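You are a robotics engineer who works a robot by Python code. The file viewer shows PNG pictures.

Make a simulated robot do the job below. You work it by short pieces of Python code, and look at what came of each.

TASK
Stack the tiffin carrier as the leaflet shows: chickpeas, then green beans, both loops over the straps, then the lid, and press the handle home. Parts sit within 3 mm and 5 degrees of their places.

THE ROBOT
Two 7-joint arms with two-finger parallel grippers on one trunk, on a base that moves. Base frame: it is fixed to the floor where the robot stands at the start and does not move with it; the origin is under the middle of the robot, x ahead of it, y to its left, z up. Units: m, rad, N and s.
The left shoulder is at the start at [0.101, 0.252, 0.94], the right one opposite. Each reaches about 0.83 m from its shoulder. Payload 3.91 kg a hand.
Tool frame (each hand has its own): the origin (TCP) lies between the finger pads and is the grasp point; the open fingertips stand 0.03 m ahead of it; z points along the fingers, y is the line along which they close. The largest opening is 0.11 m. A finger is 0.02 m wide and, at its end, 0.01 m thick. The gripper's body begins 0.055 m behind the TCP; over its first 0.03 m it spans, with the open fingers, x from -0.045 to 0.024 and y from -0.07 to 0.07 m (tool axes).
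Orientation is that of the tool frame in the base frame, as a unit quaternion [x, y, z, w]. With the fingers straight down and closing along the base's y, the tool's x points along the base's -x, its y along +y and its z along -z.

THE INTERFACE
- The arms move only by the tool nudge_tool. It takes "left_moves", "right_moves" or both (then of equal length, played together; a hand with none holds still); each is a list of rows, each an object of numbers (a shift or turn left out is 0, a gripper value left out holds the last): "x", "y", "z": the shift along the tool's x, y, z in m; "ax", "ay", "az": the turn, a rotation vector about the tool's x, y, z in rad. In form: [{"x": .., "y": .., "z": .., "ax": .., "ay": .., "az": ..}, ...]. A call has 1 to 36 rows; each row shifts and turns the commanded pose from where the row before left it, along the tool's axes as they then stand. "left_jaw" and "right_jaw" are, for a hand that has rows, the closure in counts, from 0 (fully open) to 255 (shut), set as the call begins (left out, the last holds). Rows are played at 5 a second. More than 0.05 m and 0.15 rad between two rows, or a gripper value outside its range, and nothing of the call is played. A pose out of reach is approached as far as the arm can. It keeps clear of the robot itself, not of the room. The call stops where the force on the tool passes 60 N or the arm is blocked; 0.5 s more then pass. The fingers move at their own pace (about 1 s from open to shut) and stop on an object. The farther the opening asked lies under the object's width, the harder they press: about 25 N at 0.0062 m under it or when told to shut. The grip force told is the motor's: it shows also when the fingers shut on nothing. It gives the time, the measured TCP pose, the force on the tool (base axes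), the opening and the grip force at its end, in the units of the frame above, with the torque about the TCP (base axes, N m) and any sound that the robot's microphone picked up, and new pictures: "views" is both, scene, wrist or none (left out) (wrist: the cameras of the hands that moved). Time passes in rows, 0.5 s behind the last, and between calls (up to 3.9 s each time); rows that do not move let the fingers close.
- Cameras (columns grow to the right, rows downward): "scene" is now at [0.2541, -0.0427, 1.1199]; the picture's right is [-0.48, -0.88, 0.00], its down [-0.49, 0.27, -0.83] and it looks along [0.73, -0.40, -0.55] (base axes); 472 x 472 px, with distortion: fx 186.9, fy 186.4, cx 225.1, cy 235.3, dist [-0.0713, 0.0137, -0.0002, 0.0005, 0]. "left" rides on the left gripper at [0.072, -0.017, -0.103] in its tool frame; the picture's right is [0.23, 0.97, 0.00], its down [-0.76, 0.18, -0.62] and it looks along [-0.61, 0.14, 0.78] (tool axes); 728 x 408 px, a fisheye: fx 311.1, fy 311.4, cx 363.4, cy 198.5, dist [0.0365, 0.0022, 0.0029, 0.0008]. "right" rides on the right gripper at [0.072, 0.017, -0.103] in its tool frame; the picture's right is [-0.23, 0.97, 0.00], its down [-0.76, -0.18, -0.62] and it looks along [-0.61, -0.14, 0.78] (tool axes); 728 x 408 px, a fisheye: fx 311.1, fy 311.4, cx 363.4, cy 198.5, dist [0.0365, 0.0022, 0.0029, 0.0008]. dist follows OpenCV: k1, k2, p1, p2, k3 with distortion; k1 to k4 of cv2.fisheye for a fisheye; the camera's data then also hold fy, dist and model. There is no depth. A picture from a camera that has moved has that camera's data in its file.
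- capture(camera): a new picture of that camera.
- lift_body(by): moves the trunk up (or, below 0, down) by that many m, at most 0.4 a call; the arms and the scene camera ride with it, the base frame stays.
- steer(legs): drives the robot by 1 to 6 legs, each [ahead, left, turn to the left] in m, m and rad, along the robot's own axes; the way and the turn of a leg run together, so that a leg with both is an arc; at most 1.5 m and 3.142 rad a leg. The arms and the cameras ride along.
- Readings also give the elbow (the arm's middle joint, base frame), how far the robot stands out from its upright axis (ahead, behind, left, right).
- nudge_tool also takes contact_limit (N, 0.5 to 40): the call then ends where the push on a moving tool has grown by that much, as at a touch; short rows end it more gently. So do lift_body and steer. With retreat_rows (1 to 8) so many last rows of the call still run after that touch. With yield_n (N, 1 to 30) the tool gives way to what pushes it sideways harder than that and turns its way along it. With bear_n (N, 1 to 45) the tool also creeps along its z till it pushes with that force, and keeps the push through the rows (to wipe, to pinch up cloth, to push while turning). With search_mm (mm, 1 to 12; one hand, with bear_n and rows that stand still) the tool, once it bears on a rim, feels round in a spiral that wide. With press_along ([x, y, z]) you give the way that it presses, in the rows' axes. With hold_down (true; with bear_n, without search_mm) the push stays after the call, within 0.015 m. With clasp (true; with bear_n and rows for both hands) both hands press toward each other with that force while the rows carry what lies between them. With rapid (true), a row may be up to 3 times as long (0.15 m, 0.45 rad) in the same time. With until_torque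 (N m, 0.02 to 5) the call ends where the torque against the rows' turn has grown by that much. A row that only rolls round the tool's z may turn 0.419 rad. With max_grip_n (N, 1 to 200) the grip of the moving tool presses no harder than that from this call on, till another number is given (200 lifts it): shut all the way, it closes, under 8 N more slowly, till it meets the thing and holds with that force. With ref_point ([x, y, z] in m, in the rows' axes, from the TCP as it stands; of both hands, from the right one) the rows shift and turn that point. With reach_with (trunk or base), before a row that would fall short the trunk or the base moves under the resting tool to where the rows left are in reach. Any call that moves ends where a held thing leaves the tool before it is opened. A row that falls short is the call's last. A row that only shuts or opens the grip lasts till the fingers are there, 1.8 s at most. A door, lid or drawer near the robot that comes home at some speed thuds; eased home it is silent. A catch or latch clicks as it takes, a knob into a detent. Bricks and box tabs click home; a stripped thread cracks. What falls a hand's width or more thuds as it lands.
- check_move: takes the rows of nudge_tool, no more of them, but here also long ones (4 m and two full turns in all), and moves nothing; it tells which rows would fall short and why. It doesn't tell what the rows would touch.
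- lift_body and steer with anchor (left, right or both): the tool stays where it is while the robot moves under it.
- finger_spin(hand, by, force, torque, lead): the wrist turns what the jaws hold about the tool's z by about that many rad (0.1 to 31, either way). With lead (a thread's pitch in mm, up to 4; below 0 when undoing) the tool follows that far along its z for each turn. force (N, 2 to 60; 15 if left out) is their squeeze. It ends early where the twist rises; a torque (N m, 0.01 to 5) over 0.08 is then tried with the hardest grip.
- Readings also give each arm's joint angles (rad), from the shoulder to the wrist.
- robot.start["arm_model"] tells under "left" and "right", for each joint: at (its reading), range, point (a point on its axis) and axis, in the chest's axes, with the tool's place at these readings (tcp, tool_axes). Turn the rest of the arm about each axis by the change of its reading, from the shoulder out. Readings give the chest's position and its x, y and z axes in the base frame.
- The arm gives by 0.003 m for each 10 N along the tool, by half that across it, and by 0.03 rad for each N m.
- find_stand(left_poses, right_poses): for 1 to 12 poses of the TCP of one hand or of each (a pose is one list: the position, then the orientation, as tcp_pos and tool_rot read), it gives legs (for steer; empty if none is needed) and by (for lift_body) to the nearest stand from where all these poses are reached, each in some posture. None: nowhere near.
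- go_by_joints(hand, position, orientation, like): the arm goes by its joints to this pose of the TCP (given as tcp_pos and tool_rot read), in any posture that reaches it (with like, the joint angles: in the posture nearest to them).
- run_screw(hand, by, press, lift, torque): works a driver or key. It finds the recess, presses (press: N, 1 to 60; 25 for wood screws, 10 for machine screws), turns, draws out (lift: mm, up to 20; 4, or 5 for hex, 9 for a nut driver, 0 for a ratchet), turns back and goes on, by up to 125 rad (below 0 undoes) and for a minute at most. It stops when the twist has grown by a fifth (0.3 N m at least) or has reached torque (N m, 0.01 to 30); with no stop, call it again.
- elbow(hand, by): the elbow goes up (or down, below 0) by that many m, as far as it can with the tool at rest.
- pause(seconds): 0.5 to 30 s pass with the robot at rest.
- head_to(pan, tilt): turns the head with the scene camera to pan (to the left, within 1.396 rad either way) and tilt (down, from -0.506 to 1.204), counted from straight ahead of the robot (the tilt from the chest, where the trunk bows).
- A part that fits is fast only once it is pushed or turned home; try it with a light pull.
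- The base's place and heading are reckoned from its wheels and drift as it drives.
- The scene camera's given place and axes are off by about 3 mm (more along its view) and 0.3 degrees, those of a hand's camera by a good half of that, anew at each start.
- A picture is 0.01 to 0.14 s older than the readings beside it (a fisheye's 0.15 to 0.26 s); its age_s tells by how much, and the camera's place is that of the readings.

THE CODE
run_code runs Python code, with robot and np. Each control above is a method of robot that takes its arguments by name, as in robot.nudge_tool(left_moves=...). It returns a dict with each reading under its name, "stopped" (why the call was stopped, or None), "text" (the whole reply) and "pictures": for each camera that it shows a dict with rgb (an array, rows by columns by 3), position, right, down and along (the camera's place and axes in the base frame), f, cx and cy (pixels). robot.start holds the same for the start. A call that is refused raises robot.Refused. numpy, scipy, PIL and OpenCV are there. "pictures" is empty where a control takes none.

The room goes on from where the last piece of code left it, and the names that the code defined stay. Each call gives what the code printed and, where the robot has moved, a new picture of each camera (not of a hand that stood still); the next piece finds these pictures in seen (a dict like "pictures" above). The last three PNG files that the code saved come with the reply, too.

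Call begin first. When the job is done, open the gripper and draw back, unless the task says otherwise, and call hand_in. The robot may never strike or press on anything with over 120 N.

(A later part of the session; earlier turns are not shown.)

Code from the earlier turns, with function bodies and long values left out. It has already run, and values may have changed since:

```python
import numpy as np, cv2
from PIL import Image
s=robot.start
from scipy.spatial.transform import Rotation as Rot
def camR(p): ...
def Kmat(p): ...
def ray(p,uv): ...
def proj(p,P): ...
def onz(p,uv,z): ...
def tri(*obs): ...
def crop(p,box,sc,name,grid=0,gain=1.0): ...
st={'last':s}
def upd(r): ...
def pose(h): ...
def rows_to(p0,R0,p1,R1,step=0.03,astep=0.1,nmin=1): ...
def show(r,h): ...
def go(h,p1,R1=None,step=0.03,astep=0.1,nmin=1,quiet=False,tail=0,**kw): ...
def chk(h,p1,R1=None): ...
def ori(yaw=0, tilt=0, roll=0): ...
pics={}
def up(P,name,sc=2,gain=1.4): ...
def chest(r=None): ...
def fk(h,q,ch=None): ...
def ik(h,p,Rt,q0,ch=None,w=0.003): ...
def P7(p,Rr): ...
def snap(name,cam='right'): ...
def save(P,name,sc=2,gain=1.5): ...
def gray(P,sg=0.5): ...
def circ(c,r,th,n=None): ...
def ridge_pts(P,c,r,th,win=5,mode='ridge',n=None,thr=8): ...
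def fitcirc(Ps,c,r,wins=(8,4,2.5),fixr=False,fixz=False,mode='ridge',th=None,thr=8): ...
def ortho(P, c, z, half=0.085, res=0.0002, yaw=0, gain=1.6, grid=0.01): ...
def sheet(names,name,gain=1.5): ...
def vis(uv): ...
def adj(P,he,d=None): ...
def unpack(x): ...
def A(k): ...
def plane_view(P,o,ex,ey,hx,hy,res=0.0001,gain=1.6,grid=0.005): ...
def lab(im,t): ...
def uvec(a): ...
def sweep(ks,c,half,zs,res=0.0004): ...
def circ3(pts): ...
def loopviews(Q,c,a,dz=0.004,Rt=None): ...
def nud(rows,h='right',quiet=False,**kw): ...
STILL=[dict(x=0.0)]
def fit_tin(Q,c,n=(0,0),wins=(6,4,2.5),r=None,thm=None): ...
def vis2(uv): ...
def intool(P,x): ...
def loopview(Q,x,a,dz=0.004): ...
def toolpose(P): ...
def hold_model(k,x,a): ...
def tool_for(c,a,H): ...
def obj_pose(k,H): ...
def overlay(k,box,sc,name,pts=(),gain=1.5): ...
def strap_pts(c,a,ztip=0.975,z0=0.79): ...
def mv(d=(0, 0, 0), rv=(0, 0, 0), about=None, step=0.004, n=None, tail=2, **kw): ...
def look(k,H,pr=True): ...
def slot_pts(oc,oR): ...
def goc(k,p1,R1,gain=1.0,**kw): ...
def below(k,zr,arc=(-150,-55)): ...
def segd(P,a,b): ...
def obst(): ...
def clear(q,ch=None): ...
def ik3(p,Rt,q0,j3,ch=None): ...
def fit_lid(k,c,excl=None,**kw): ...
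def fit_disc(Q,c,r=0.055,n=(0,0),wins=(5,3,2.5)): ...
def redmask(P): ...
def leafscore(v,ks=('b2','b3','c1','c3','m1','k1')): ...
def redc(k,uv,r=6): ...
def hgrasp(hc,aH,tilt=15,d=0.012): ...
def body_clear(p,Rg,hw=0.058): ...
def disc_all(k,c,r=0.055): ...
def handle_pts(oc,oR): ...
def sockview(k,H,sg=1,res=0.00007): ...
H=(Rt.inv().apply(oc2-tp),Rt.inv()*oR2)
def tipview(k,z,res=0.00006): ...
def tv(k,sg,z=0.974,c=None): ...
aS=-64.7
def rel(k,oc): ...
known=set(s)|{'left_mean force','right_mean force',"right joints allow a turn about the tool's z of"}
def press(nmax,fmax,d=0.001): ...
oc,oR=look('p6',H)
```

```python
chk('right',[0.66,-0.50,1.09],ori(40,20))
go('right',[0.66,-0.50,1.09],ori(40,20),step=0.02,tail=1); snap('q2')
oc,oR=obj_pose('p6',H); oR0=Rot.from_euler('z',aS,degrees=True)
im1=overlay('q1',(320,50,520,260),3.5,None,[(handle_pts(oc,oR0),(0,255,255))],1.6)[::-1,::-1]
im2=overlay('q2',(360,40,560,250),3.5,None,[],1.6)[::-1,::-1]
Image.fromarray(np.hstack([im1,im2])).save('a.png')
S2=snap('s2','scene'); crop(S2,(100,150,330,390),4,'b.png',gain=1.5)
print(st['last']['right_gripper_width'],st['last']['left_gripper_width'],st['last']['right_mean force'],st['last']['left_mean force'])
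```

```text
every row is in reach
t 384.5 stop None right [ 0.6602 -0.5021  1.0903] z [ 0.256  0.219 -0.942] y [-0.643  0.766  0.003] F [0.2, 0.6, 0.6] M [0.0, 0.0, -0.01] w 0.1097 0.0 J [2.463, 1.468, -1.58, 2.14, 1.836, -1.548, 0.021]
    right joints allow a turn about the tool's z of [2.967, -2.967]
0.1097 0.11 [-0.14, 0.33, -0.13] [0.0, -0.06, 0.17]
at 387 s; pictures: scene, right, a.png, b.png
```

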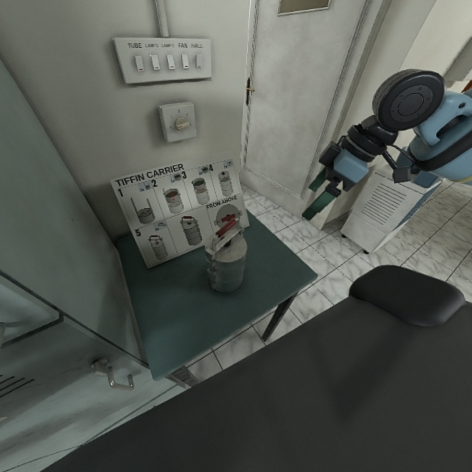

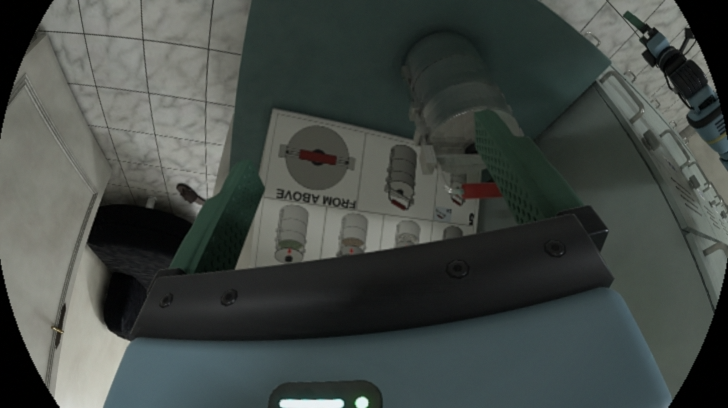

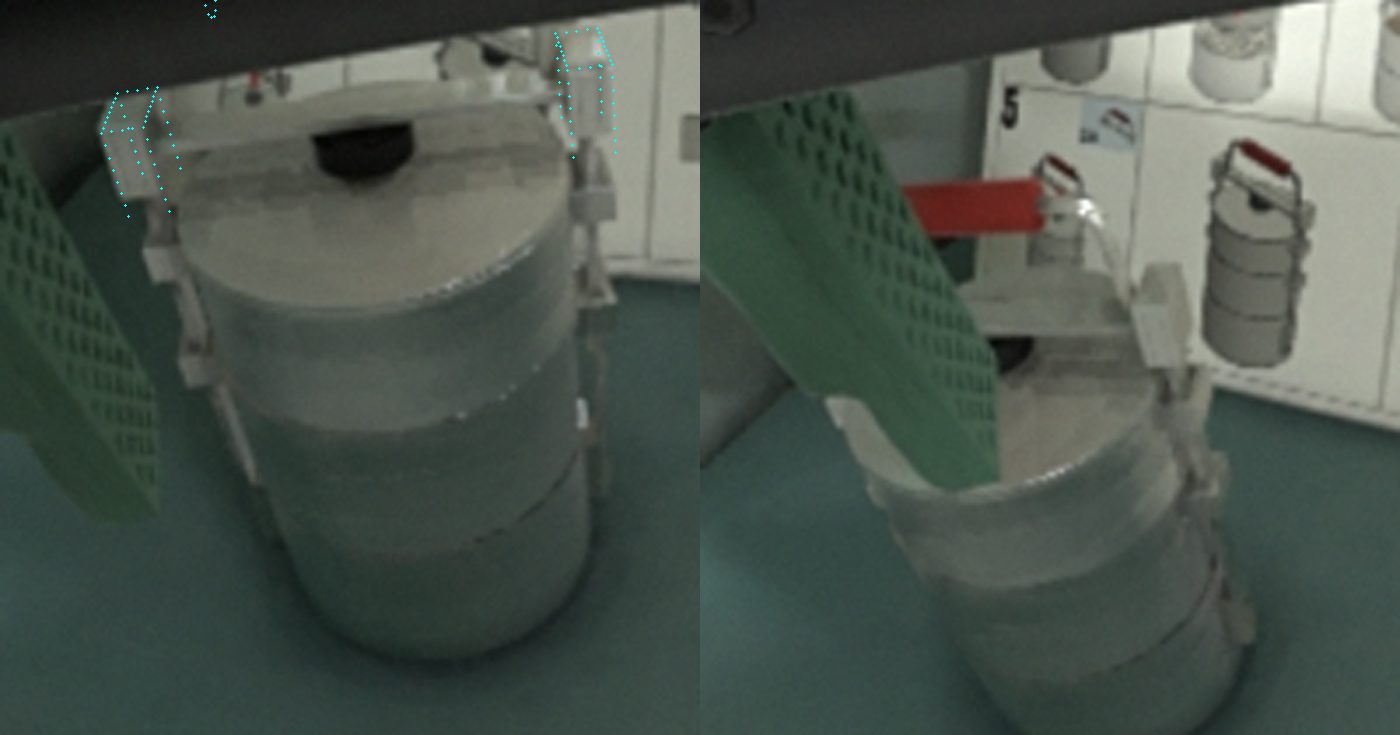

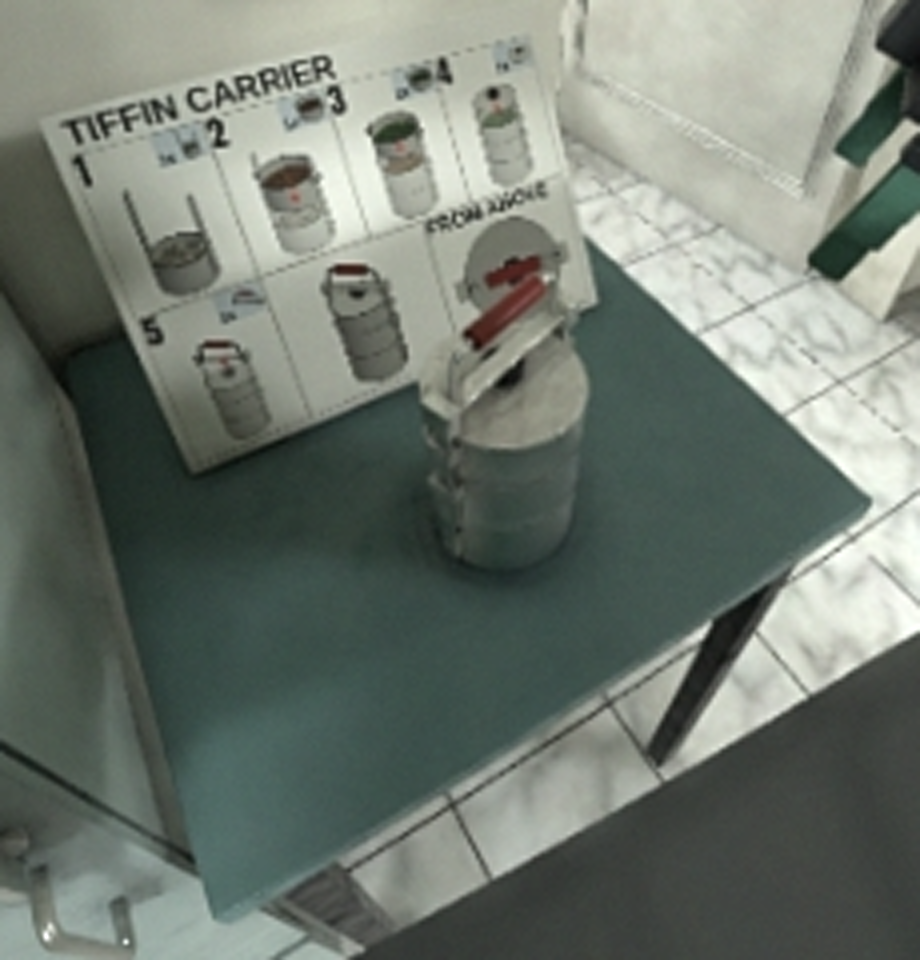

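Request:
hand_in()

```text
Handed in.
```

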